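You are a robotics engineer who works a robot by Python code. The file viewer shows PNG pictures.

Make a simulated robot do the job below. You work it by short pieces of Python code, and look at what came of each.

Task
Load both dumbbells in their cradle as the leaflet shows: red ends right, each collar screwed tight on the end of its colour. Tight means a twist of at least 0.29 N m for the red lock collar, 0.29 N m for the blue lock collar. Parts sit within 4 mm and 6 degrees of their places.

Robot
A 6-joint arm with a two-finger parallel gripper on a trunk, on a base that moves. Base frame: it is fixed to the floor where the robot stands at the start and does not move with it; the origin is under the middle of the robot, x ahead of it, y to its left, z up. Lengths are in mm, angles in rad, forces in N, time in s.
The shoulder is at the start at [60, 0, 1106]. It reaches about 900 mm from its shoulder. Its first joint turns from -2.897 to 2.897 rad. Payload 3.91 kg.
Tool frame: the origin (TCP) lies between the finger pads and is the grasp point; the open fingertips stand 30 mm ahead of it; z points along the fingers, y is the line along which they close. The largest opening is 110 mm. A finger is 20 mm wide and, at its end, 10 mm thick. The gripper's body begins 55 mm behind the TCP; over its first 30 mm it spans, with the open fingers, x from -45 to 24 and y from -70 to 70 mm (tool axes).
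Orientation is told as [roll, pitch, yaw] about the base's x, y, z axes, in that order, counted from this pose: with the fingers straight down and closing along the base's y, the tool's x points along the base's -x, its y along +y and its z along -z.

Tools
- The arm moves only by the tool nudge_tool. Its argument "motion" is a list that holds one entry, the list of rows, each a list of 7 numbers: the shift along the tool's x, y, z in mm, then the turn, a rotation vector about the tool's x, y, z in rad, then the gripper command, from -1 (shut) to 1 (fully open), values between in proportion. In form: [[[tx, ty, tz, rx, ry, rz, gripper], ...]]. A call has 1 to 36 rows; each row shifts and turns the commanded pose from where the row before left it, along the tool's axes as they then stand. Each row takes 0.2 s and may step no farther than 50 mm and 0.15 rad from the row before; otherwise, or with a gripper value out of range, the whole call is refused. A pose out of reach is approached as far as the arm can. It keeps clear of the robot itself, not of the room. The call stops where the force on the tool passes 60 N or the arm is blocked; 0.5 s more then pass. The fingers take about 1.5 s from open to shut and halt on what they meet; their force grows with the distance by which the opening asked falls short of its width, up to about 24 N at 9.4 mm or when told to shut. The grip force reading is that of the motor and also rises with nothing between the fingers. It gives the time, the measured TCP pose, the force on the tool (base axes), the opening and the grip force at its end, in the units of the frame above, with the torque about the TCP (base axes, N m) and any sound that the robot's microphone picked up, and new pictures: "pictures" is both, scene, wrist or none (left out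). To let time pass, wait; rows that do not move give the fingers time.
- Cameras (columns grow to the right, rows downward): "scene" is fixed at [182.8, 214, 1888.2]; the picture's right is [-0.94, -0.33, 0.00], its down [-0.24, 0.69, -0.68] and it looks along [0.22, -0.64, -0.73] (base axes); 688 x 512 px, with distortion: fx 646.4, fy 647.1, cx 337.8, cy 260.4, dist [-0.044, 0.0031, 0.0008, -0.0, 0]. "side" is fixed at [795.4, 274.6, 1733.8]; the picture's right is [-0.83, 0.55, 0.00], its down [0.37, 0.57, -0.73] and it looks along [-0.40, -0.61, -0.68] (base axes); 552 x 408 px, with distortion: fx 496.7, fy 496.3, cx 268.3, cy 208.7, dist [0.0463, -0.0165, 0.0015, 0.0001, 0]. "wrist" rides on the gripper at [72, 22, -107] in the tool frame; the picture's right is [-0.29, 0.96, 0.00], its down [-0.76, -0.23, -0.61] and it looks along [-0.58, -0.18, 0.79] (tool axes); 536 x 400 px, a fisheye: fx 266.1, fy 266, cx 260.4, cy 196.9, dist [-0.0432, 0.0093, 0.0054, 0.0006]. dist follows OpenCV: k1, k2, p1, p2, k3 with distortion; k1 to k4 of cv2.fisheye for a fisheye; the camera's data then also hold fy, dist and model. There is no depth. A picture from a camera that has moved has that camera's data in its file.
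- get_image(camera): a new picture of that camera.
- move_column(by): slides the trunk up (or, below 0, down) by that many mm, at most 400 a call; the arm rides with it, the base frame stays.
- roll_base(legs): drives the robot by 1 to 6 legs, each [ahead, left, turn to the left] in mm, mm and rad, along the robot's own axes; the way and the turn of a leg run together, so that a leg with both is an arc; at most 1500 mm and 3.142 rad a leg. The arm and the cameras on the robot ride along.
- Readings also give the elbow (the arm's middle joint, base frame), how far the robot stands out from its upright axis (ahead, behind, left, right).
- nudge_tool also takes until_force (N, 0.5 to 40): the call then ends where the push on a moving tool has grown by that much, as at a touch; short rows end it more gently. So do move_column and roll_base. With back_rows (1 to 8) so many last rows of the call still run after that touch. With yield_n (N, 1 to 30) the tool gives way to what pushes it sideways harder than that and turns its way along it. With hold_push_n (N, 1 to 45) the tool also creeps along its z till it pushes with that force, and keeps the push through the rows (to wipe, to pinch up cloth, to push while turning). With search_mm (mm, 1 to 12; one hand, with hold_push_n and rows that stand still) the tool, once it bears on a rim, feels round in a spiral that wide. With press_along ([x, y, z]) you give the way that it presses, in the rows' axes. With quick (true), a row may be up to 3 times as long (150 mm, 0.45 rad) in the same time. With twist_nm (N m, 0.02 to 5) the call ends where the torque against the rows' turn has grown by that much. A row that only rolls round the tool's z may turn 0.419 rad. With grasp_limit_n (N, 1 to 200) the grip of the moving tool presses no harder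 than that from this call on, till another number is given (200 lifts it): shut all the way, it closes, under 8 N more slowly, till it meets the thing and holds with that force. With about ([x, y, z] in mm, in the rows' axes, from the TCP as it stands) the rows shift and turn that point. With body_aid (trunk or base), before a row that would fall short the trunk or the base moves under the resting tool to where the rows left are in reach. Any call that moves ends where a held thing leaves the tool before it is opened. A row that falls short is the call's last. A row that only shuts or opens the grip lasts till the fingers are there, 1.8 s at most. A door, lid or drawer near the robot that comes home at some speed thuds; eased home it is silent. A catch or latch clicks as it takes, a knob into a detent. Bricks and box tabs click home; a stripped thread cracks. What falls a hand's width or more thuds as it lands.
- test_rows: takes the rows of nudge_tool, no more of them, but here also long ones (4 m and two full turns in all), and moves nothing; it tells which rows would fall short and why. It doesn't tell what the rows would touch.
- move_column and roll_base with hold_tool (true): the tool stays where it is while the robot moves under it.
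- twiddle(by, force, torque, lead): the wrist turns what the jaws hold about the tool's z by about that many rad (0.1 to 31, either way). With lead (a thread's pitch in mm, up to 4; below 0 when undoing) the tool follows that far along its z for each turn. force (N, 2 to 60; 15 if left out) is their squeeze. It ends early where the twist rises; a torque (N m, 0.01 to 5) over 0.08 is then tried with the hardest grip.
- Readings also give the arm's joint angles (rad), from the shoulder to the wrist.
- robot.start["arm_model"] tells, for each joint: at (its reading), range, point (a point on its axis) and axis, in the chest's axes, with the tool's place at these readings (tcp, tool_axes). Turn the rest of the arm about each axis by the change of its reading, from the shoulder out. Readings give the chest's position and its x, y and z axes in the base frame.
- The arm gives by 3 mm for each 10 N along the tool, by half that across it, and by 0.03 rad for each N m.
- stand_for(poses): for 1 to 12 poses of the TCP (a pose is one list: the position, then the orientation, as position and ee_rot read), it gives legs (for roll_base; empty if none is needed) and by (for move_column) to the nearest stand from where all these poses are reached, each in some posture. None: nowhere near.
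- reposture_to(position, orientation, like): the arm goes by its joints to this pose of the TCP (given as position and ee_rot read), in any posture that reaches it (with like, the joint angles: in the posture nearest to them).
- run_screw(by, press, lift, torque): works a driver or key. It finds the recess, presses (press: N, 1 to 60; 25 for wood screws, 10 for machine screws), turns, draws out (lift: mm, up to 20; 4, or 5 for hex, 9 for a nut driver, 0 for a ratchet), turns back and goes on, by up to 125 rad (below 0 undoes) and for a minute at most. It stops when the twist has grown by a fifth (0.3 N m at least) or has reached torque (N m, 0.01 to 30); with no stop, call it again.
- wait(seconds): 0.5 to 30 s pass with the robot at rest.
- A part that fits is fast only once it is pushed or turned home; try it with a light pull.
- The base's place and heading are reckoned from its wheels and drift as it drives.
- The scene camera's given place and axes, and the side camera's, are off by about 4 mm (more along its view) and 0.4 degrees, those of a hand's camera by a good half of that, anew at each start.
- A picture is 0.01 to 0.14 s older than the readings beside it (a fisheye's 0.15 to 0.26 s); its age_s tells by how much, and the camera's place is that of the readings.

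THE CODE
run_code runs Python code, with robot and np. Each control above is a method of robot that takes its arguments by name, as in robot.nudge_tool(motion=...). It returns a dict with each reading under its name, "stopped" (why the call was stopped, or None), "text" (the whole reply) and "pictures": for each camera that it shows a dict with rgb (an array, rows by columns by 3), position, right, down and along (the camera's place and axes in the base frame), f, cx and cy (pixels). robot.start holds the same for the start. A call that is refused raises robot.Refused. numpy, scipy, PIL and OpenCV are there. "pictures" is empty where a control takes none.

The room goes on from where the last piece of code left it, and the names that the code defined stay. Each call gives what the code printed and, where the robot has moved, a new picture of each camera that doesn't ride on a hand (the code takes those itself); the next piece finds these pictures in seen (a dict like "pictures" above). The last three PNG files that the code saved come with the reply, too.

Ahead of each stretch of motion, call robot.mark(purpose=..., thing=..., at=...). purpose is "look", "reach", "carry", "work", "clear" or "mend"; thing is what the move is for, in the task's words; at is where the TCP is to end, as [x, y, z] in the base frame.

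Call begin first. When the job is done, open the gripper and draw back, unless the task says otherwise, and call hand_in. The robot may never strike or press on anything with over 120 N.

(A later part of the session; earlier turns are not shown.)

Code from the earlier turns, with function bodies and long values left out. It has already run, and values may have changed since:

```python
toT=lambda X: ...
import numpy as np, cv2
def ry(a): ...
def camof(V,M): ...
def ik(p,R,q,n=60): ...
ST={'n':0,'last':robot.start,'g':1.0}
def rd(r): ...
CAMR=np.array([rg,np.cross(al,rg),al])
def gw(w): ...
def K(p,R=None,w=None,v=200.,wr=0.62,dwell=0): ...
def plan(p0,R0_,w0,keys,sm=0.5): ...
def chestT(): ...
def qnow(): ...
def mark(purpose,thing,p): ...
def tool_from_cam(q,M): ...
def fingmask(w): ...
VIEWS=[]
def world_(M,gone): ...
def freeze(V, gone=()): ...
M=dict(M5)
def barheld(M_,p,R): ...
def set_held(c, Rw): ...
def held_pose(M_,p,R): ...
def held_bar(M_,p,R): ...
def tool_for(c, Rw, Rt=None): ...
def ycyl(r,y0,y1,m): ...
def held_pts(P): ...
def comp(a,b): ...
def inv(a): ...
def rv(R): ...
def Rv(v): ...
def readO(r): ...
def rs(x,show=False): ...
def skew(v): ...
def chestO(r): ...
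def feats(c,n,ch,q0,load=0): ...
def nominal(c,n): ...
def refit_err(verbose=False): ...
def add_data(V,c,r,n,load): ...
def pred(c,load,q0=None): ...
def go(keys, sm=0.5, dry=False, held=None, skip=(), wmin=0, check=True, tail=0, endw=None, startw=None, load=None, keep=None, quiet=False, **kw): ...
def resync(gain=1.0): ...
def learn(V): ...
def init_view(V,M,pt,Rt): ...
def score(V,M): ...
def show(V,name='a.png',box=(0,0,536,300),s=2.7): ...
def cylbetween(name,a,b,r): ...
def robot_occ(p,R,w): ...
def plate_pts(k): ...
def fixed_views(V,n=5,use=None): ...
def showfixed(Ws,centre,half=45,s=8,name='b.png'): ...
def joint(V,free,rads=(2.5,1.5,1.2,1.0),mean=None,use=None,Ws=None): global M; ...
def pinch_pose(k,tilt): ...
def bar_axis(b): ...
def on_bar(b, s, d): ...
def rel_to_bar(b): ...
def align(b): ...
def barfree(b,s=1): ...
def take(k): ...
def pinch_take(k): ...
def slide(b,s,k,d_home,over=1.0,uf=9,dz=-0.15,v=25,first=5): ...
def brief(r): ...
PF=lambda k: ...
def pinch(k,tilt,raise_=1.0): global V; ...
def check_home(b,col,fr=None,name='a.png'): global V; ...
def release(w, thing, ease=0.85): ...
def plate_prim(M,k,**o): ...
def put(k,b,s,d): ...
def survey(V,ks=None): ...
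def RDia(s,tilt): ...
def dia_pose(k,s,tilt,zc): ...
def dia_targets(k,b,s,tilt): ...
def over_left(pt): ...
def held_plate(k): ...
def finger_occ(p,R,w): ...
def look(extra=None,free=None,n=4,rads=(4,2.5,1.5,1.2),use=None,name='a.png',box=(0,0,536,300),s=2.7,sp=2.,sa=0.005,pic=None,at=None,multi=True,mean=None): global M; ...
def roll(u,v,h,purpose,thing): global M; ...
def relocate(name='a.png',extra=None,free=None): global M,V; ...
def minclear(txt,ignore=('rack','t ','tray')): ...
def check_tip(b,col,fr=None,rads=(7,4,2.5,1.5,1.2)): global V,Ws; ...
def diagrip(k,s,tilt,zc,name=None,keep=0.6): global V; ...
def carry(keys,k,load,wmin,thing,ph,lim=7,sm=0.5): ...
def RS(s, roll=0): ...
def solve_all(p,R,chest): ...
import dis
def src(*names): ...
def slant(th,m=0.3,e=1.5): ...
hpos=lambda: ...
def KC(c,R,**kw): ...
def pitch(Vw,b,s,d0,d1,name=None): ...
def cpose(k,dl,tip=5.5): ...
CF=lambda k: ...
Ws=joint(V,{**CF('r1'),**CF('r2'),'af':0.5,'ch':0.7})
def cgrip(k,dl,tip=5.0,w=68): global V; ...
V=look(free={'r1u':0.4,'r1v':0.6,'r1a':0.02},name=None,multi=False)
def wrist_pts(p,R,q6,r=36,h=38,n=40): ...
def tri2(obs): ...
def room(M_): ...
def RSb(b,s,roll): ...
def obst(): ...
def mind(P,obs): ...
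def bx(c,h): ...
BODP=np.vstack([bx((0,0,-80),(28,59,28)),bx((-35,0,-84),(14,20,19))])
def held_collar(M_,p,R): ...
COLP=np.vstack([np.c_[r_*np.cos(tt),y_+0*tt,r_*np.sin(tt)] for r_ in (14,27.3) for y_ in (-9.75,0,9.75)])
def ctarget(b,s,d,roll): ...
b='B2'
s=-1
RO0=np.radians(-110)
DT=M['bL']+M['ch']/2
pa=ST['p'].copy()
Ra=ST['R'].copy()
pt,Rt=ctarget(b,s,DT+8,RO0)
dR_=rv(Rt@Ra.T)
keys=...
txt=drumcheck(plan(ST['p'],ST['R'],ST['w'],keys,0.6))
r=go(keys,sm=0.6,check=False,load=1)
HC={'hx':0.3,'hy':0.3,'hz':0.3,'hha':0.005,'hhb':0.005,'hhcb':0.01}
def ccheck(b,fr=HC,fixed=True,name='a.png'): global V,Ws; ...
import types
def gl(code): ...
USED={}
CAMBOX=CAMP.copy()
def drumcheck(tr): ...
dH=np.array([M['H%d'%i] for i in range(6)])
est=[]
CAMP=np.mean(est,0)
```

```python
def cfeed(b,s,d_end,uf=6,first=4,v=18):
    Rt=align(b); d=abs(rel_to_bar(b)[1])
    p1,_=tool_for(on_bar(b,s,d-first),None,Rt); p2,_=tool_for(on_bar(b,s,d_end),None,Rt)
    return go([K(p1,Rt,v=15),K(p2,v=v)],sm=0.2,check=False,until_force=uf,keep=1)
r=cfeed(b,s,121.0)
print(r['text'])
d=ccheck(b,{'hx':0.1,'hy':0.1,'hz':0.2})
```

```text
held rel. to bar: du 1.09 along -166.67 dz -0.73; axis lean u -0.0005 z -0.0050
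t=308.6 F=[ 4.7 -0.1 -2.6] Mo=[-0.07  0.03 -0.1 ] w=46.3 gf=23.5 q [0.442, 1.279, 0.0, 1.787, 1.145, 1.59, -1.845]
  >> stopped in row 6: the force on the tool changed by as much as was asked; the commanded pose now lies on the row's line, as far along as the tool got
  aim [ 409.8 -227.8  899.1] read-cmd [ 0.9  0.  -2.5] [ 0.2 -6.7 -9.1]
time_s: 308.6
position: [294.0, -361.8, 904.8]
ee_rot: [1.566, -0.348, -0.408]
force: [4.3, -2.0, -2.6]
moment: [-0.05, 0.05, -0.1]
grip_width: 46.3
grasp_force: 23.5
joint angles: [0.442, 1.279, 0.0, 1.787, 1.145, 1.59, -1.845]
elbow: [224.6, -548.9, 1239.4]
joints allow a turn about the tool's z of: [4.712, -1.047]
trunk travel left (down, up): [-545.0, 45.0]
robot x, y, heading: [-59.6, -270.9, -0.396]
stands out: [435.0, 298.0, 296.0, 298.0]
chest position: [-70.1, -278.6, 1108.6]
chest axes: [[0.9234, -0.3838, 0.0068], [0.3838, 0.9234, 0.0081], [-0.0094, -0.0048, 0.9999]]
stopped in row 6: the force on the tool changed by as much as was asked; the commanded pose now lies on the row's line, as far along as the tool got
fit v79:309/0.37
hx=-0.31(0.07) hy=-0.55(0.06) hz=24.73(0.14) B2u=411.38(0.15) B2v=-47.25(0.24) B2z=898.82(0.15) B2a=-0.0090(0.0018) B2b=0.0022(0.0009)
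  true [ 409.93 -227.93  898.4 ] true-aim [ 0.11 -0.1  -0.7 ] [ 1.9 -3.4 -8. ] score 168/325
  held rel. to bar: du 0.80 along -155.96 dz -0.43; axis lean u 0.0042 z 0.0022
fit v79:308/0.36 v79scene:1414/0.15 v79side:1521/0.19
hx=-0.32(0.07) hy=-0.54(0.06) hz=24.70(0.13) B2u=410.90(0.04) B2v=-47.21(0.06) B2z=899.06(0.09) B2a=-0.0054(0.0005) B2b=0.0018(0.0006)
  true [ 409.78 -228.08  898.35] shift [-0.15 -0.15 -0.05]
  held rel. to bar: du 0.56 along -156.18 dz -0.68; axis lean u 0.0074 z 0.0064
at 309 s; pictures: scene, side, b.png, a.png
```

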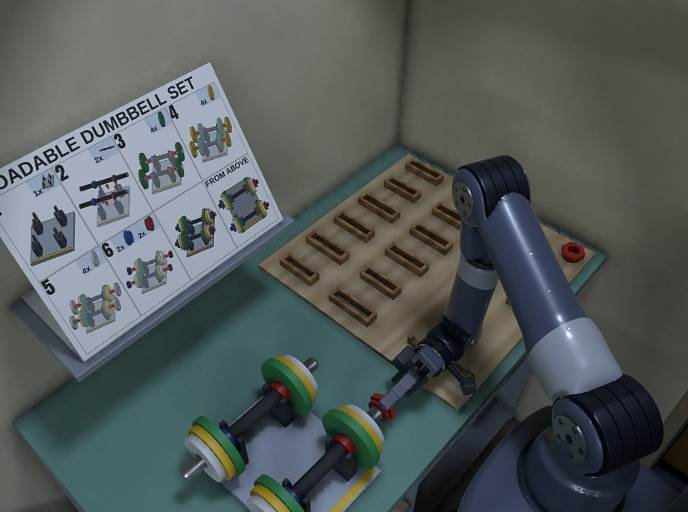

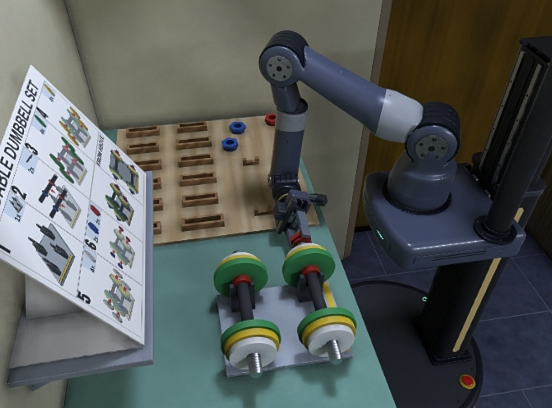

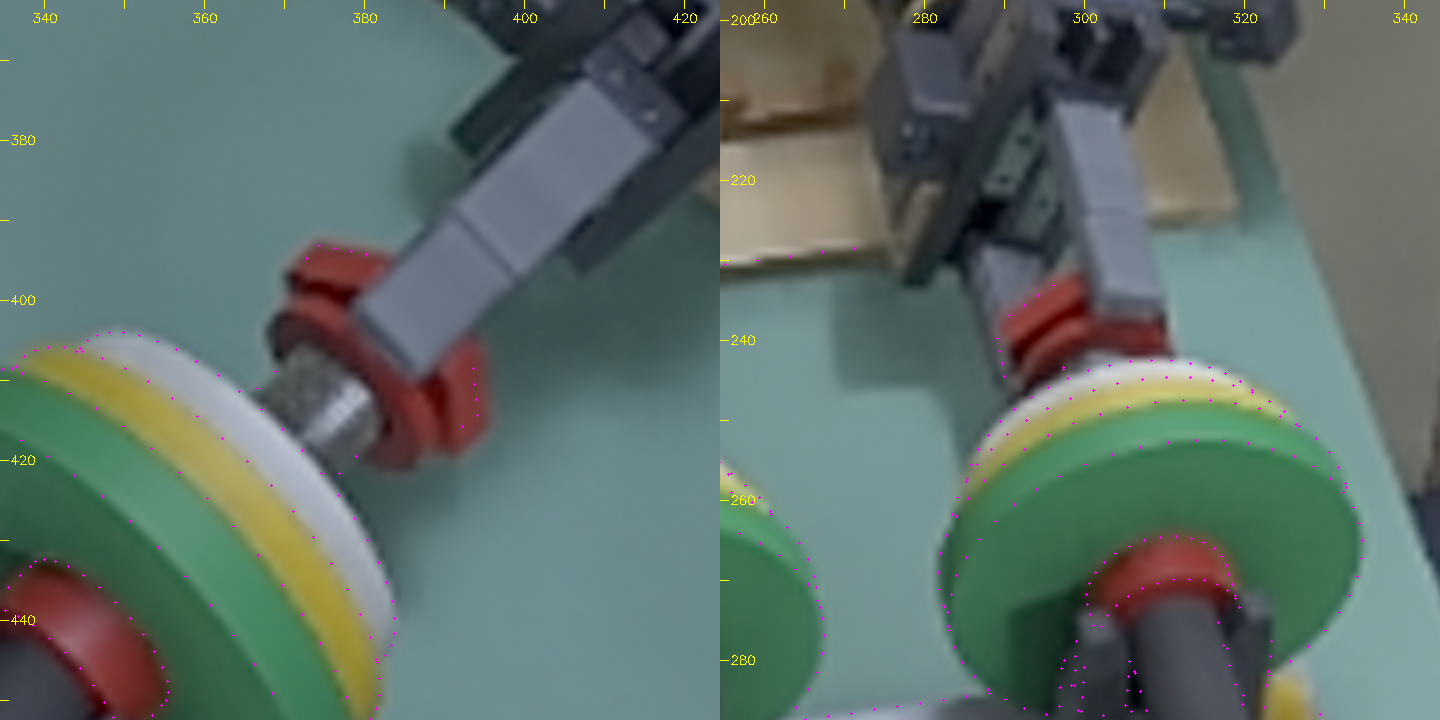

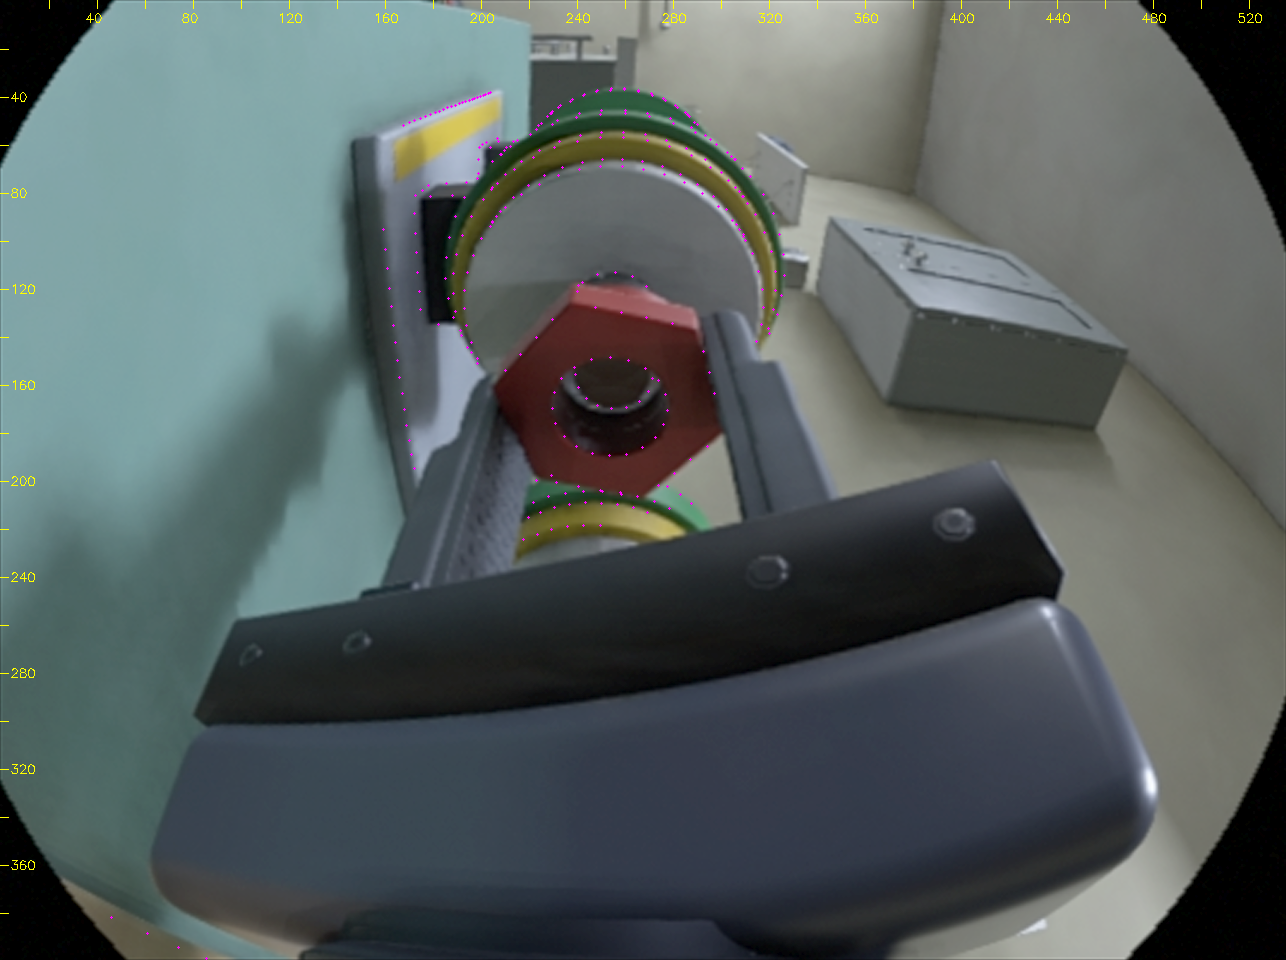

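```python
def nudge(rows,**kw):
    # raw rows in the tool's axes; keeps my book of the commanded pose
    r=rd(robot.nudge_tool(motion=[rows],**kw)); p_,R_=ST['c']
    if r['stopped'] or 'hold_push_n' in kw or 'yield_n' in kw:
        a=readO(r); ST['c']=a; ST['p'],ST['R']=pred(a,ST['load'])[0]
    else:
        for w_ in rows:
            p_=p_+R_@w_[:3]; ST['p']=ST['p']+ST['R']@w_[:3]; R_=R_@Rv(np.array(w_[3:6])); ST['R']=ST['R']@Rv(np.array(w_[3:6]))
        ST['c']=(p_,R_)
    ST['w']=max(0,(rows[-1][6]+1)*55); brief(r); return r
mark('work','first red lock collar',tool_for(on_bar(b,s,122.6),None,ST['R'])[0])
sh=ST['R'].T@[0.7,0,0.2]
rows=[[sh[0],sh[1],0,0,0,0,-1]]+[[0,0,0,0,0,np.pi/12,-1]]*12
rb=ST['last']
r=nudge(rows,hold_push_n=4,twist_nm=0.2)
print(r['text']); print(toT(np.array(r['position'])-rb['position']))
d=ccheck(b,{'hx':0.2,'hy':0.1,'hz':0.4,'hhcb':0.03})
```

```text
t=311.6 F=[-3.5 -1.2 -8.3] Mo=[-0.19  0.03  0.08] w=46.3 gf=23.2 q [0.405, 1.276, 0.0, 1.798, 1.166, 1.576, 1.302]
time_s: 311.6
position: [298.0, -350.8, 904.8]
ee_rot: [-1.558, 0.337, 2.752]
force: [-3.7, 0.3, -8.3]
moment: [-0.16, 0.1, 0.08]
grip_width: 46.3
grasp_force: 23.2
joint angles: [0.405, 1.276, 0.0, 1.798, 1.166, 1.576, 1.302]
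elbow: [232.8, -541.2, 1241.3]
joints allow a turn about the tool's z of: [1.571, -4.189]
trunk travel left (down, up): [-545.0, 45.0]
robot x, y, heading: [-59.7, -270.9, -0.396]
stands out: [460.0, 298.0, 296.0, 298.0]
chest position: [-70.5, -278.4, 1108.6]
chest axes: [[0.9234, -0.3839, 0.0072], [0.3838, 0.9234, 0.008], [-0.0097, -0.0046, 0.9999]]
[-0.677215   11.68509221  0.        ]
fit v80:281/0.37
hx=-0.38(0.13) hy=-0.57(0.07) hz=24.65(0.21) hhcb=-0.0119(0.0114) B2u=411.12(0.14) B2v=-46.04(0.42) B2z=899.33(0.19) B2a=0.0052(0.0017) B2b=0.0011(0.0009)
  true [ 411.49 -214.27  899.36] true-aim [0.54 3.84 2.17] [ -1.6 -21.    0. ] score 154/294
  held rel. to bar: du -1.01 along -143.58 dz 0.34; axis lean u 0.0035 z -0.0135
fit v80:280/0.39 v80scene:1404/0.15 v80side:1518/0.19
hx=-0.22(0.12) hy=-0.60(0.06) hz=24.30(0.20) hhcb=-0.0167(0.0116) B2u=411.08(0.05) B2v=-47.13(0.06) B2z=899.27(0.10) B2a=-0.0034(0.0005) B2b=0.0008(0.0005)
  true [ 410.18 -215.42  899.38] shift [-1.31 -1.15  0.02]
  held rel. to bar: du -0.73 along -143.99 dz 0.46; axis lean u 0.0021 z -0.0137
at 312 s; pictures: scene, side, b.png, a.png
```

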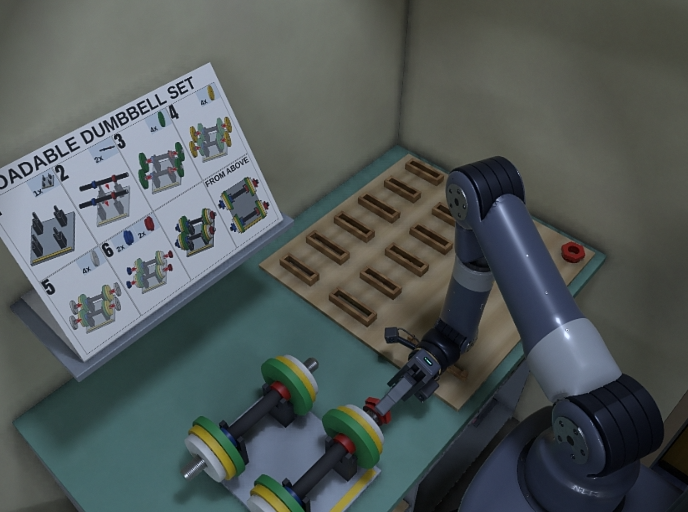

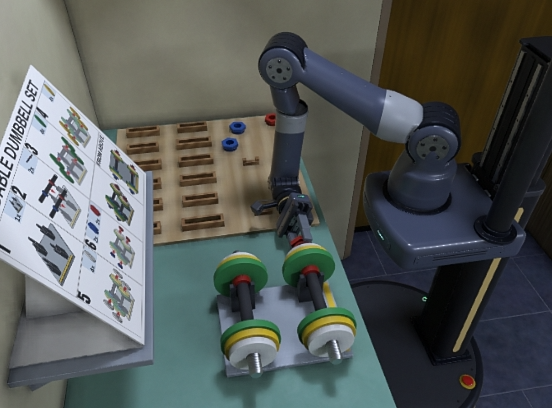

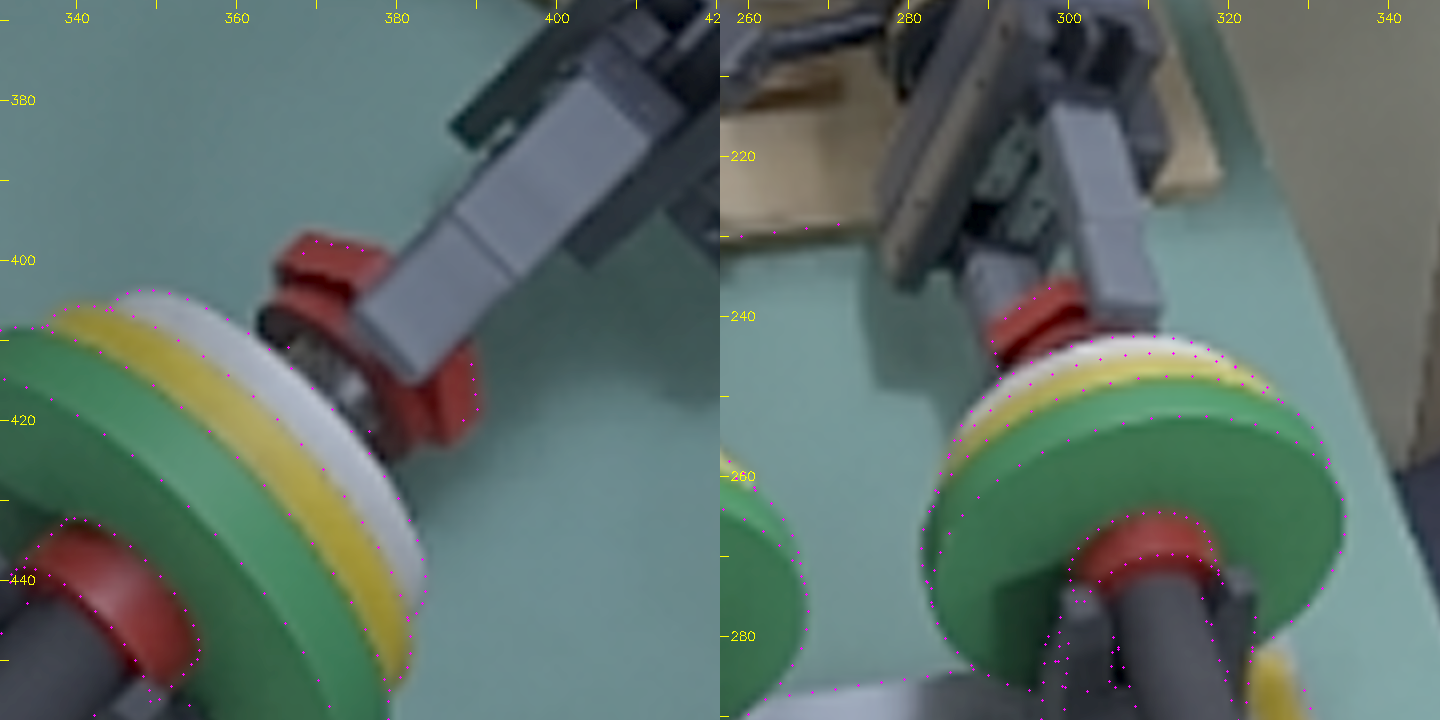

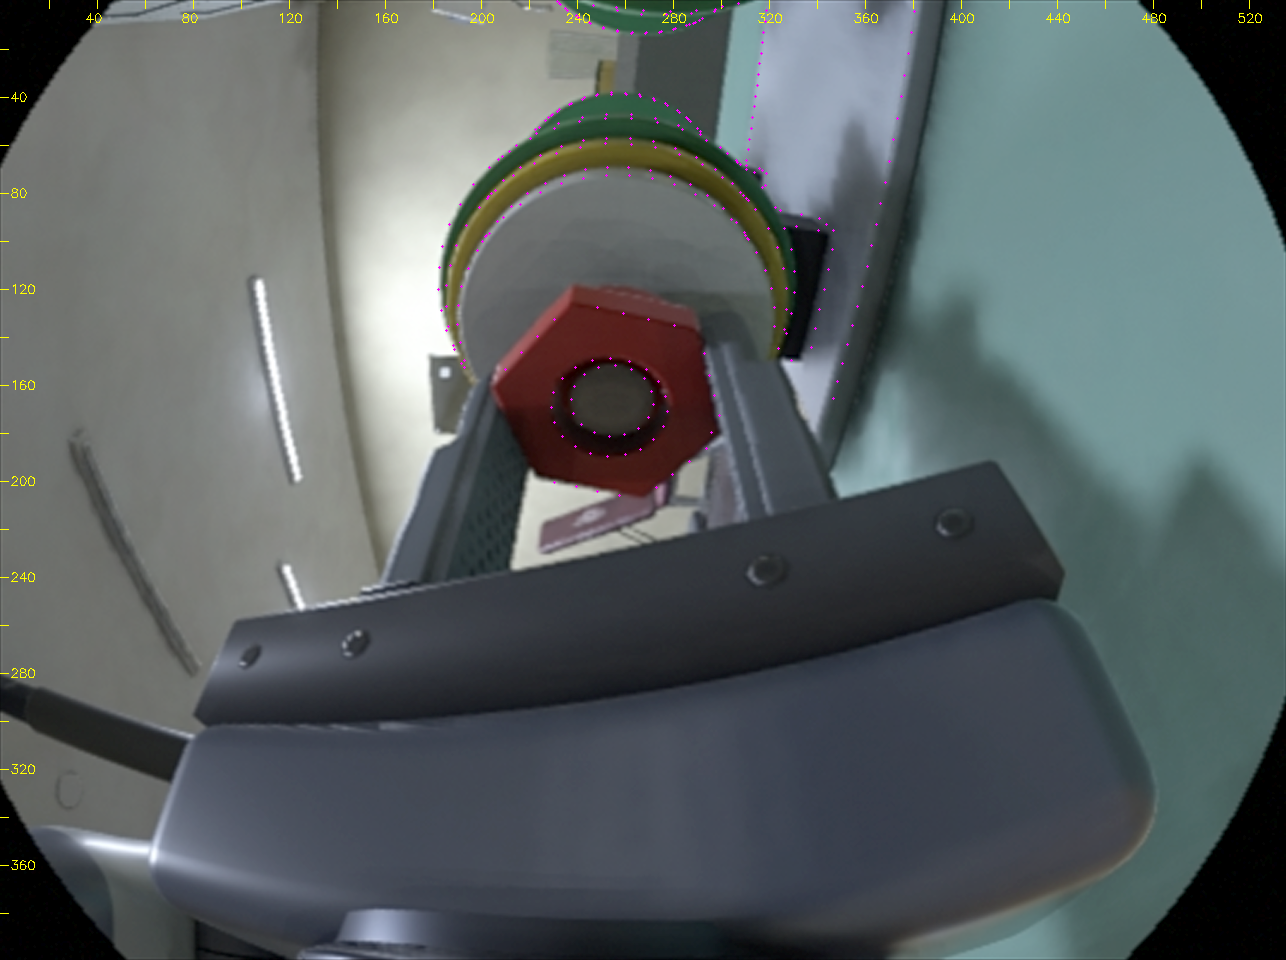

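```python
ya=bar_axis(b)[1][:,1]
pa=ST['p'].copy(); side=np.array([-0.5,0,-1.0])
r=go([K(pa+side+2*ya,v=10),K(pa+side+23*ya,v=16)],sm=0.2,check=False,until_force=8,keep=1)
print(r['text'].split('\n')[-1])
d=ccheck(b,{'hx':0.1,'hy':0.1,'hz':0.3})
```

```text
t=312.9 F=[-1.2 -1.6 -3.5] Mo=[-0.08  0.03  0.08] w=46.3 gf=23.9 q [0.4, 1.281, 0.0, 1.798, 1.173, 1.578, 1.295]
  >> stopped in row 4: the force on the tool changed by as much as was asked; the commanded pose now lies on the row's line, as far along as the tool got
  aim [ 409.9 -212.4  898.4] read-cmd [-0.3 -0.   0.1] [ 3.  -3.9 -2.1]
stopped in row 4: the force on the tool changed by as much as was asked; the commanded pose now lies on the row's line, as far along as the tool got
fit v81:283/0.34
hx=-0.24(0.08) hy=-0.61(0.06) hz=24.42(0.15) B2u=410.60(0.16) B2v=-47.09(0.46) B2z=898.89(0.20) B2a=-0.0049(0.0019) B2b=-0.0003(0.0009)
  true [ 408.74 -212.65  899.11] true-aim [-1.12 -0.25  0.68] [-2.5 19.  -2.1] score 150/294
  held rel. to bar: du -1.46 along -141.14 dz 0.35; axis lean u 0.0024 z -0.0150
fit v81:277/0.34 v81scene:1402/0.15 v81side:1518/0.19
hx=-0.22(0.08) hy=-0.61(0.06) hz=24.33(0.15) B2u=411.07(0.05) B2v=-47.20(0.06) B2z=899.17(0.09) B2a=-0.0017(0.0005) B2b=0.0001(0.0006)
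  true [ 409.76 -212.82  899.26] shift [ 1.03 -0.17  0.15]
  held rel. to bar: du -1.43 along -141.28 dz 0.32; axis lean u 0.0016 z -0.0138
at 313 s; pictures: scene, side, b.png, a.png
```

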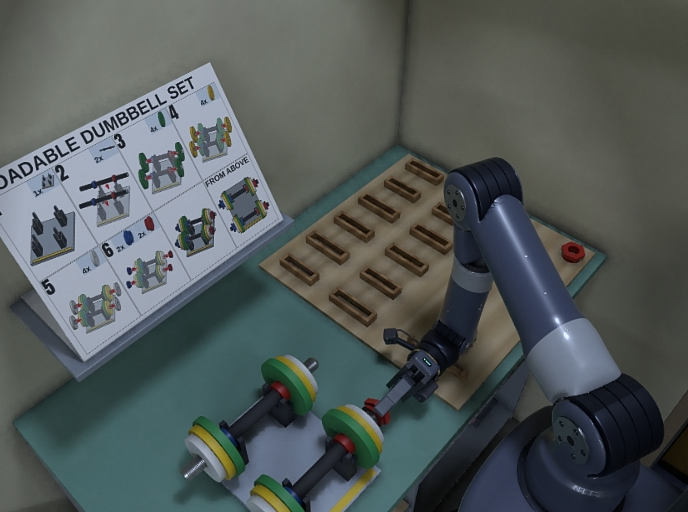

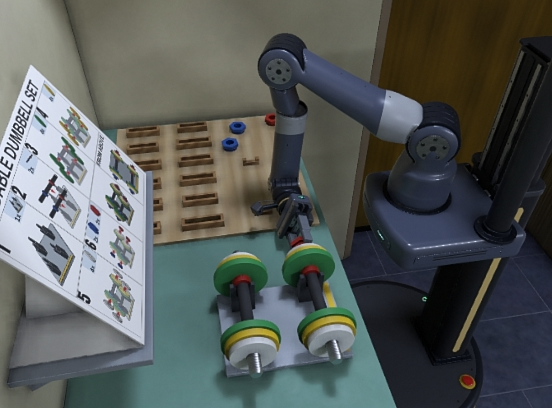

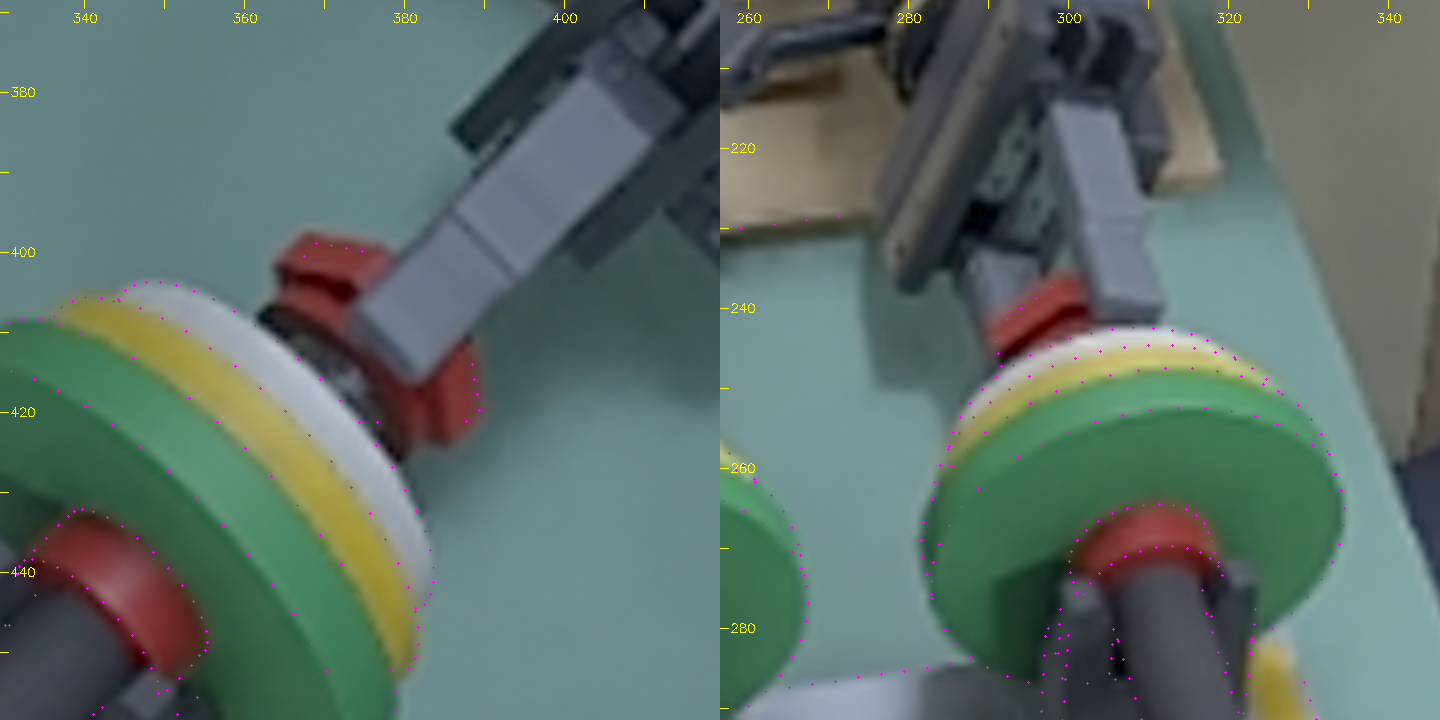

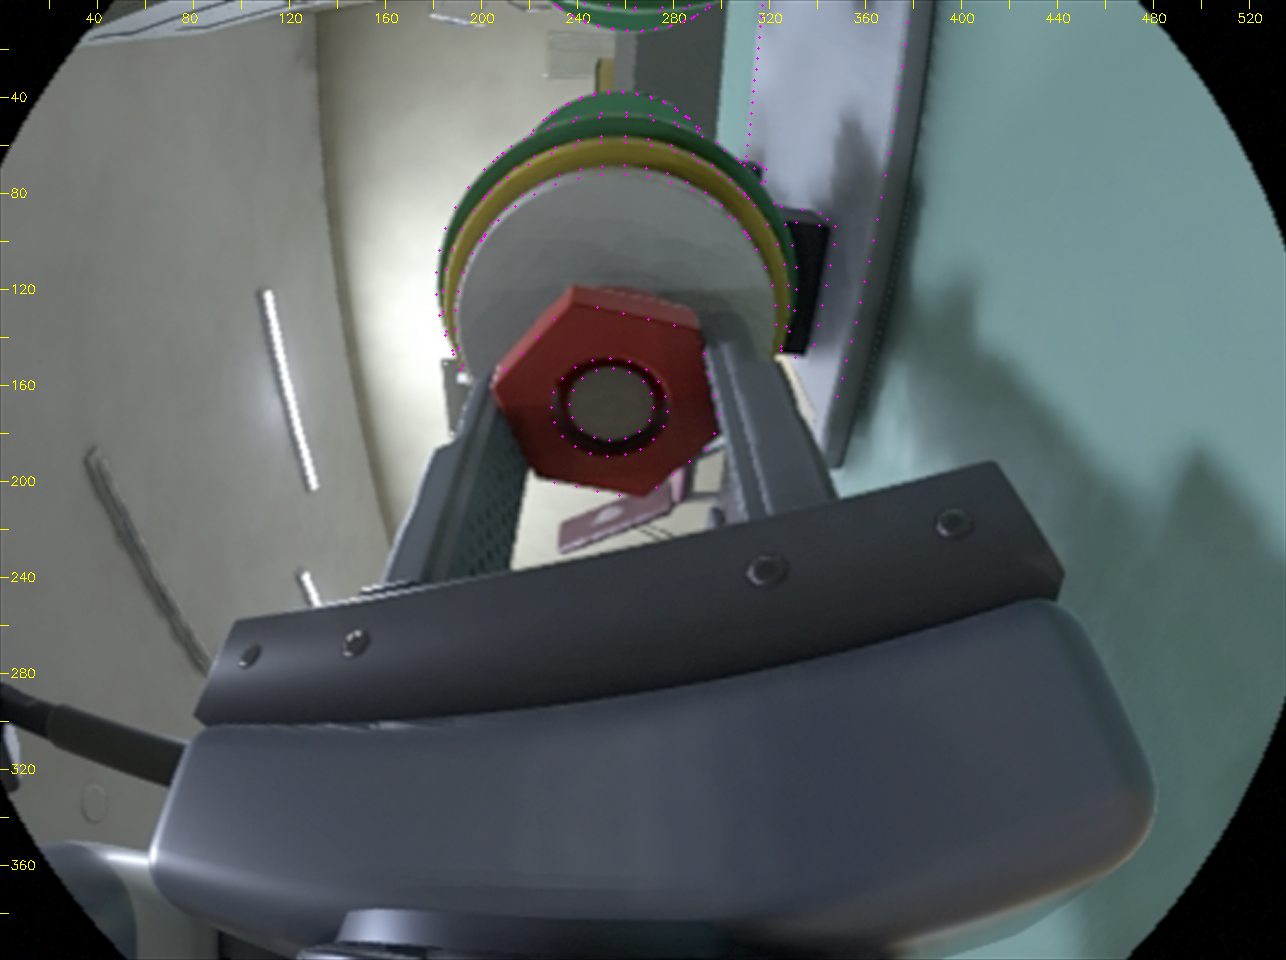

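```python
pa=ST['p'].copy(); side=np.array([-0.1,0,-0.3])
r=go([K(pa+side+2*ya,v=10),K(pa+side+20*ya,v=14)],sm=0.2,check=False,until_force=8,keep=1)
print(r['text'].split('\n')[-1])
d=ccheck(b,{'hx':0.1,'hy':0.1,'hz':0.3},name=None)
```

```text
t=314.1 F=[-2.6 -2.4 -4.8] Mo=[-0.08 -0.01  0.07] w=46.3 gf=24.1 q [0.4, 1.281, 0.0, 1.798, 1.173, 1.578, 1.295]
  >> stopped in row 4: the force on the tool changed by as much as was asked; the commanded pose now lies on the row's line, as far along as the tool got
  aim [ 409.8 -212.5  899. ] read-cmd [-0.1 -0.   0.4] [ 3.2 -4.9 -2.2]
stopped in row 4: the force on the tool changed by as much as was asked; the commanded pose now lies on the row's line, as far along as the tool got
fit v82:284/0.34
hx=-0.23(0.08) hy=-0.62(0.06) hz=24.42(0.15) B2u=410.84(0.16) B2v=-47.04(0.46) B2z=899.07(0.20) B2a=-0.0025(0.0018) B2b=-0.0009(0.0009)
  true [ 409.44 -212.7   899.33] true-aim [-0.38 -0.21  0.33] [-0.9  0.  -0.7] score 153/287
  held rel. to bar: du -1.41 along -141.24 dz 0.34; axis lean u 0.0016 z -0.0135
fit v82:277/0.34 v82scene:1401/0.15 v82side:1521/0.19
hx=-0.19(0.08) hy=-0.63(0.06) hz=24.30(0.15) B2u=411.09(0.05) B2v=-47.17(0.06) B2z=899.23(0.09) B2a=-0.0013(0.0005) B2b=-0.0001(0.0006)
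  true [ 409.94 -212.93  899.28] shift [ 0.5  -0.22 -0.05]
  held rel. to bar: du -1.34 along -141.46 dz 0.33; axis lean u 0.0005 z -0.0119
at 314 s; pictures: scene, side, b.png
```

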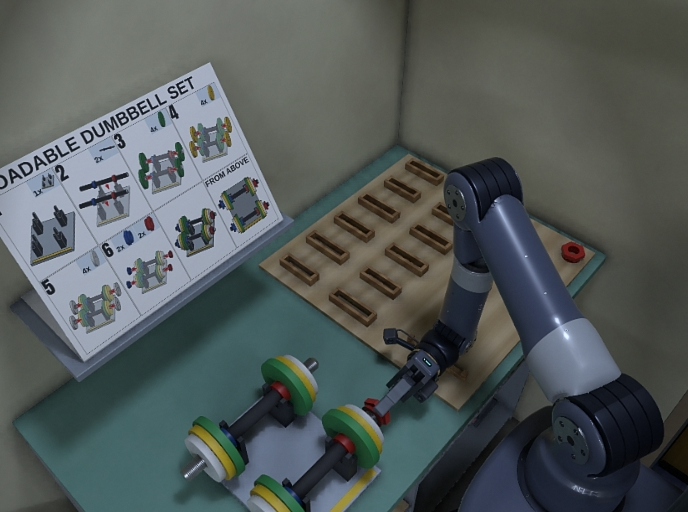

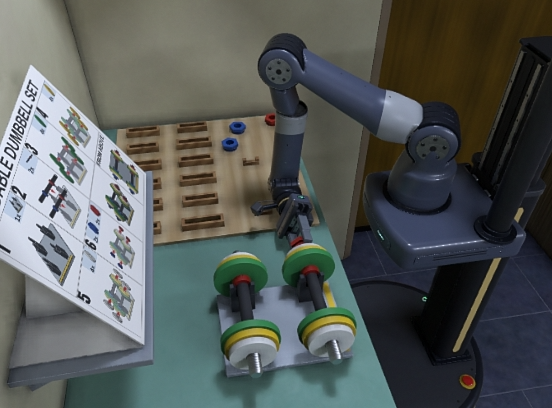

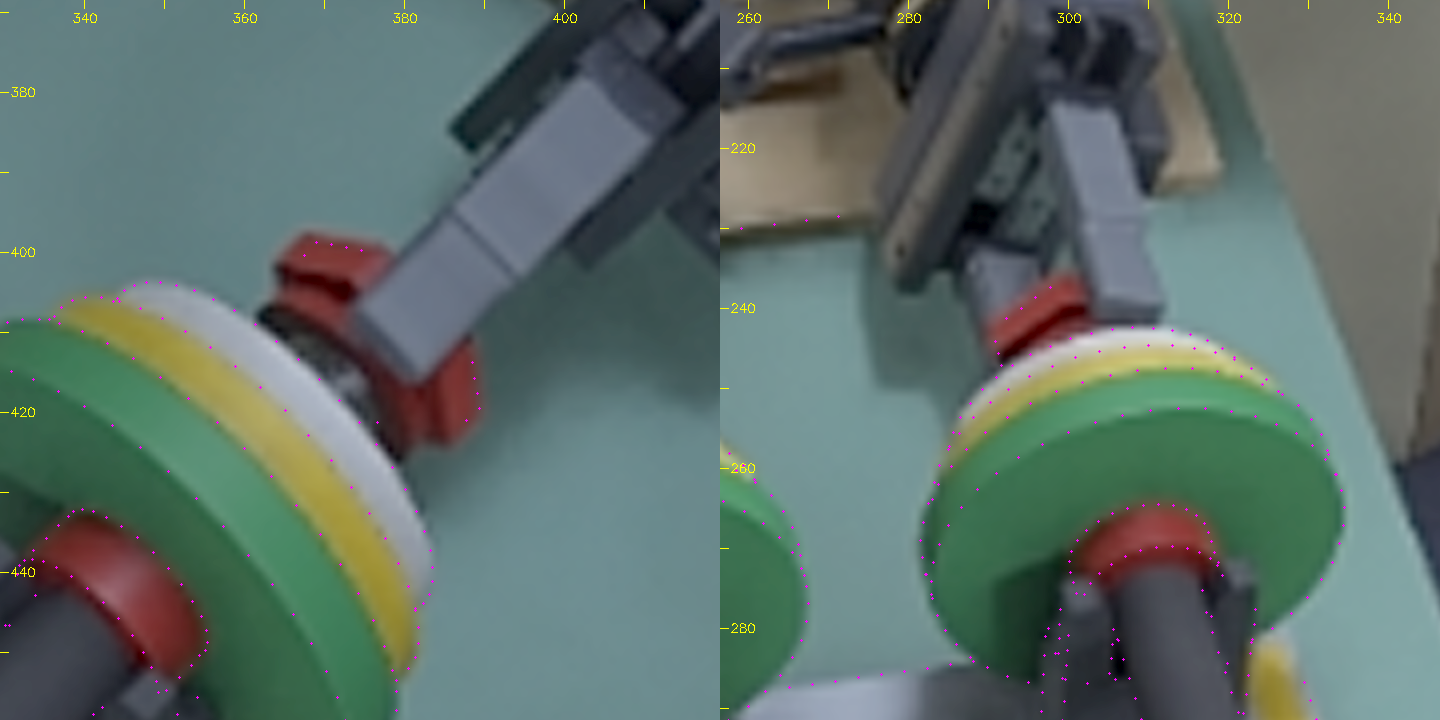

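```python
def back(n=8,ang=np.pi,wo=61,shift=(0,0,0)):
    g=gw(wo); sh=ST['R'].T@np.array(shift,float)
    rows=[[0,0,0,0,0,0,g]]
    if np.any(shift): rows+=[[*sh,0,0,0,g]]
    return rows+[[0,0,0,0,0,-ang/n,g]]*n+[[0,0,0,0,0,0,-1]]
def fwd(n=8,ang=np.pi): return [[0,0,0,0,0,ang/n,-1]]*n
ST['load']=0
r=nudge(back()); rb=r
r=nudge(fwd(10),hold_push_n=5,twist_nm=0.2)
print(toT(np.array(r['position'])-rb['position']))
d=ccheck(b,{'hx':1,'hy':0.2,'hz':1,'hhcb':0.03})
```

```text
t=318.0 F=[1.8 0.6 0.7] Mo=[-0.04 -0.02 -0.02] w=46.3 gf=23.9 q [0.401, 1.283, 0.0, 1.803, 1.182, 1.578, -1.857]
t=320.5 F=[ 5.5 -1.6  2.8] Mo=[ 0.1  -0.05  0.03] w=46.3 gf=23.9 q [0.389, 1.285, 0.0, 1.798, 1.189, 1.585, 1.288]
[2.83040443 3.28767558 0.3       ]
fit v83:290/0.37
hx=-3.35(0.21) hy=-0.61(0.08) hz=24.00(0.33) hhcb=-0.0124(0.0118) B2u=411.01(0.12) B2v=-46.34(0.37) B2z=899.44(0.18) B2a=0.0051(0.0014) B2b=-0.0007(0.0009)
  true [ 413.4  -208.53  900.41] true-aim [0.26 2.75 2.27] [ -5.8 -24.8   7.1] score 158/303
  held rel. to bar: du -1.73 along -138.19 dz 0.16; axis lean u 0.0039 z -0.0035
fit v83:283/0.35 v83scene:1397/0.16 v83side:1516/0.19
hx=-2.41(0.15) hy=-0.56(0.08) hz=22.62(0.23) hhcb=-0.0126(0.0114) B2u=411.03(0.04) B2v=-47.09(0.06) B2z=899.34(0.09) B2a=-0.0034(0.0005) B2b=0.0001(0.0006)
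  true [ 412.35 -209.31  900.12] shift [-1.05 -0.79 -0.29]
  held rel. to bar: du -0.61 along -139.61 dz 0.43; axis lean u -0.0003 z -0.0008
at 320 s; pictures: scene, side, b.png, a.png
```

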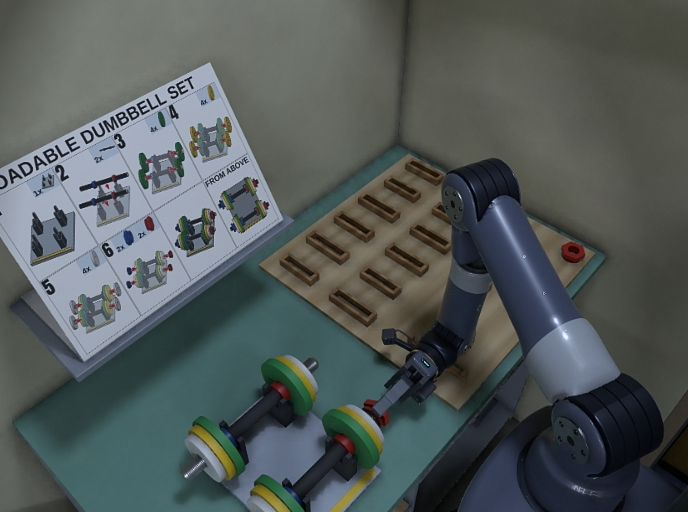

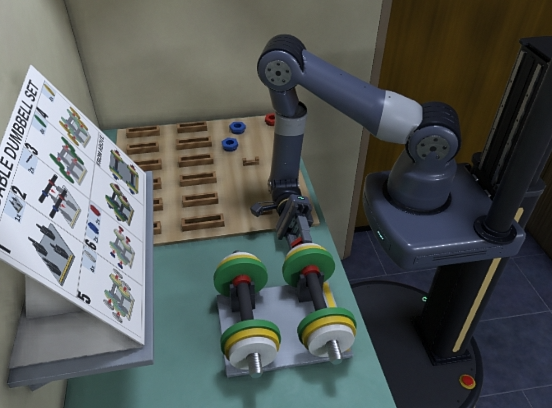

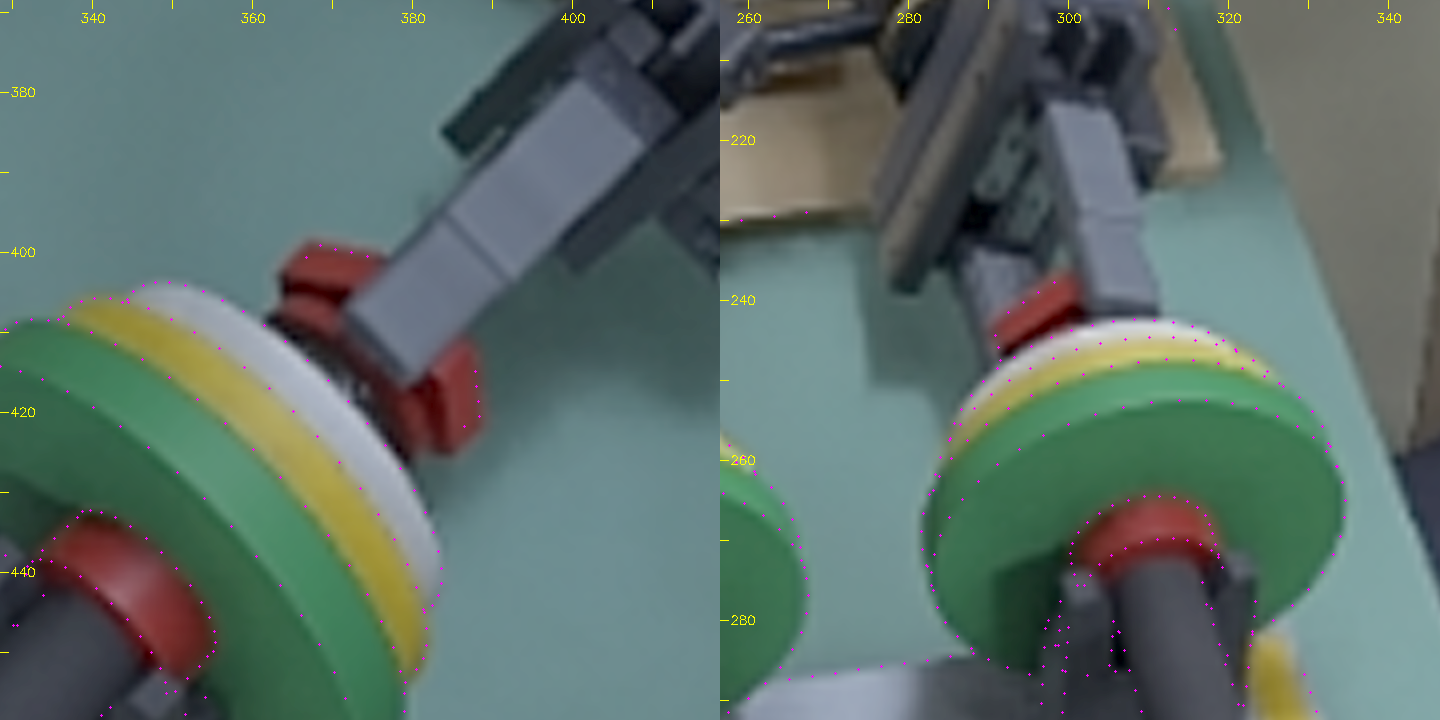

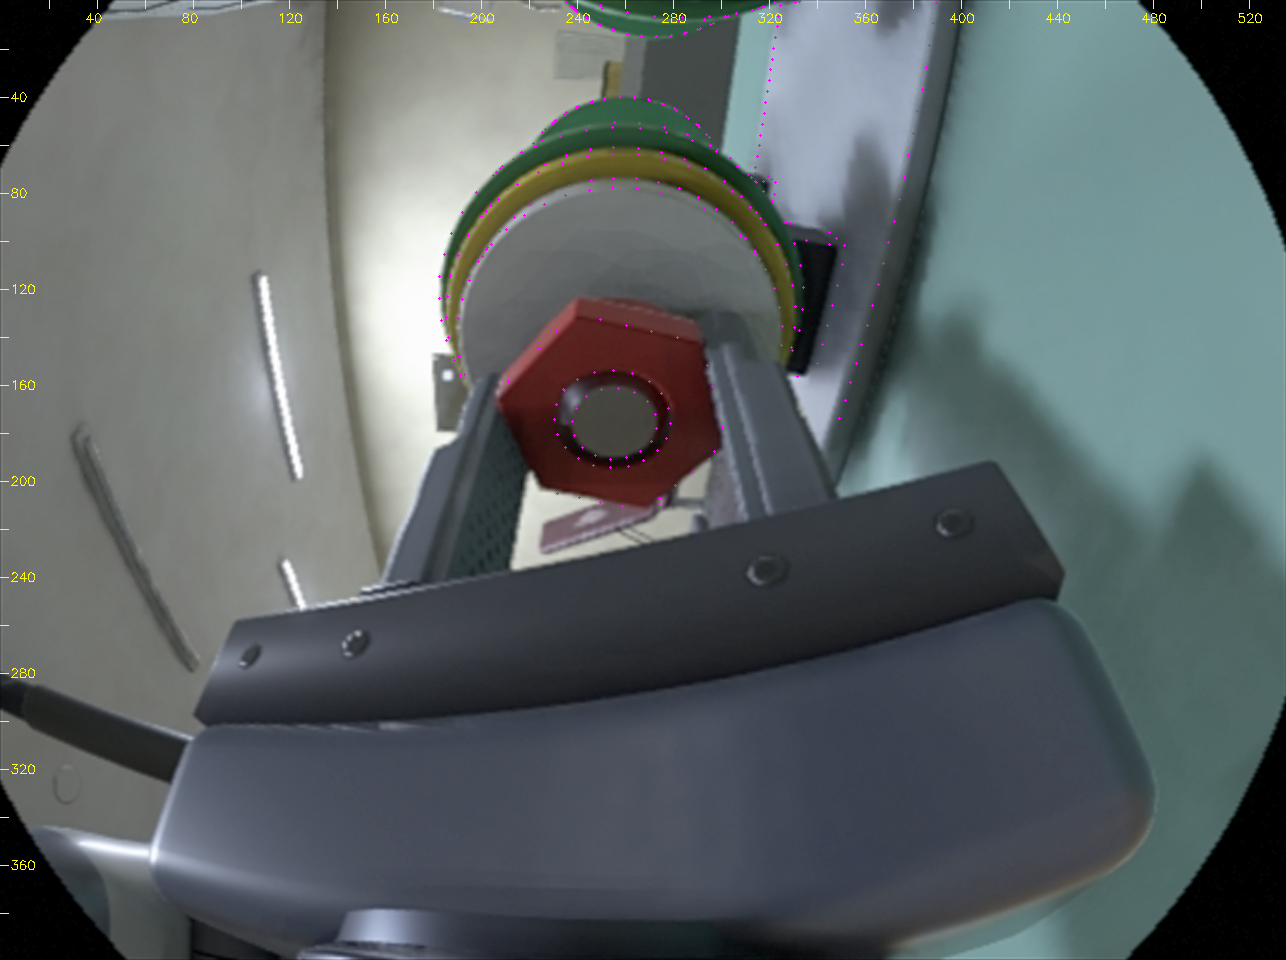

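```python
def cpos(b,name=None):
    # wrist picture only; the collar rides on the bar, so only its place along the bar and the tool's pose are free
    global V
    def ex(M_,p,R):
        y=bar_axis(b)[1][:,1]*s; c=on_bar(b,s,M_['cd']); Rw=R@ST['hR']; Rw=Rv(np.cross(Rw[:,1],y))@Rw@ry(M_['hhcb'])
        return [('hex','held',c+y*(M_['ch']-M_['chh'])/2,Rw,(M_['af'],M_['chh']/2,M_['crh']),{}),('cyl','heldb',c-y*M_['chh']/2,Rw,(M_['af']/2-1,(M_['ch']-M_['chh'])/2,M_['crh']),dict(occ=1))]
    V=look(extra=ex,free={'cd':2.5,'hhcb':0.03},sp=2.5,sa=0.012,rads=(5,3,2,1.5,1.2),name=name,box=(0,0,536,300))
    x=ST['R'].T@(on_bar(b,s,M['cd'])-ST['p']); Rb=bar_axis(b)[1]; o=Rb.T@(ST['p']-on_bar(b,s,0))
    print('   collar d %.2f in tool'%M['cd'],x.round(2),'tool off axis u %.2f z %.2f along %.2f'%(o[0],o[2],abs(o[1])),'lean',(Rb.T@ST['R'][:,2])[[0,2]].round(4)); return x,o
M['cd']=139.
r=nudge(back(shift=(1.6,0,0.6))); rb=r; cpos(b)
r=nudge(fwd(8),hold_push_n=4,twist_nm=0.2); M['cd']-=2
print(toT(np.array(r['position'])-rb['position'])); cpos(b,'a.png')
```

```text
t=324.6 F=[1.3 0.8 2.2] Mo=[-0.12  0.02 -0.04] w=46.3 gf=23.7 q [0.386, 1.279, 0.0, 1.801, 1.194, 1.578, -1.857]
fit v84:295/0.39
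cd=140.68(0.15) hhcb=-0.0018(0.0113)
  true [ 410.34 -209.    899.27] true-aim [-3.6   0.32 -1.46] [-1.8 34.2 -5.6] score 151/302
   collar d 140.68 in tool [-0.07  0.04 21.24] tool off axis u -0.13 z -0.06 along 161.91 lean [ 0.004  -0.0003]
t=326.8 F=[-3.6 -1.7  0.7] Mo=[ 0.09 -0.06  0.22] w=46.3 gf=23.5 q [0.377, 1.286, 0.0, 1.799, 1.19, 1.583, 1.292]
[-0.28092566  2.92764082 -1.7       ]
fit v85:287/0.36
cd=137.47(0.16) hhcb=0.0033(0.0124)
  true [ 410.12 -205.43  899.34] true-aim [-1.81  2.3   2.71] [ -3.4 -81.   -0.8] score 151/300
   collar d 137.47 in tool [ 0.5   0.19 20.87] tool off axis u -0.37 z 0.01 along 158.34 lean [-0.0081 -0.0026]
at 327 s; pictures: scene, side, a.png
```

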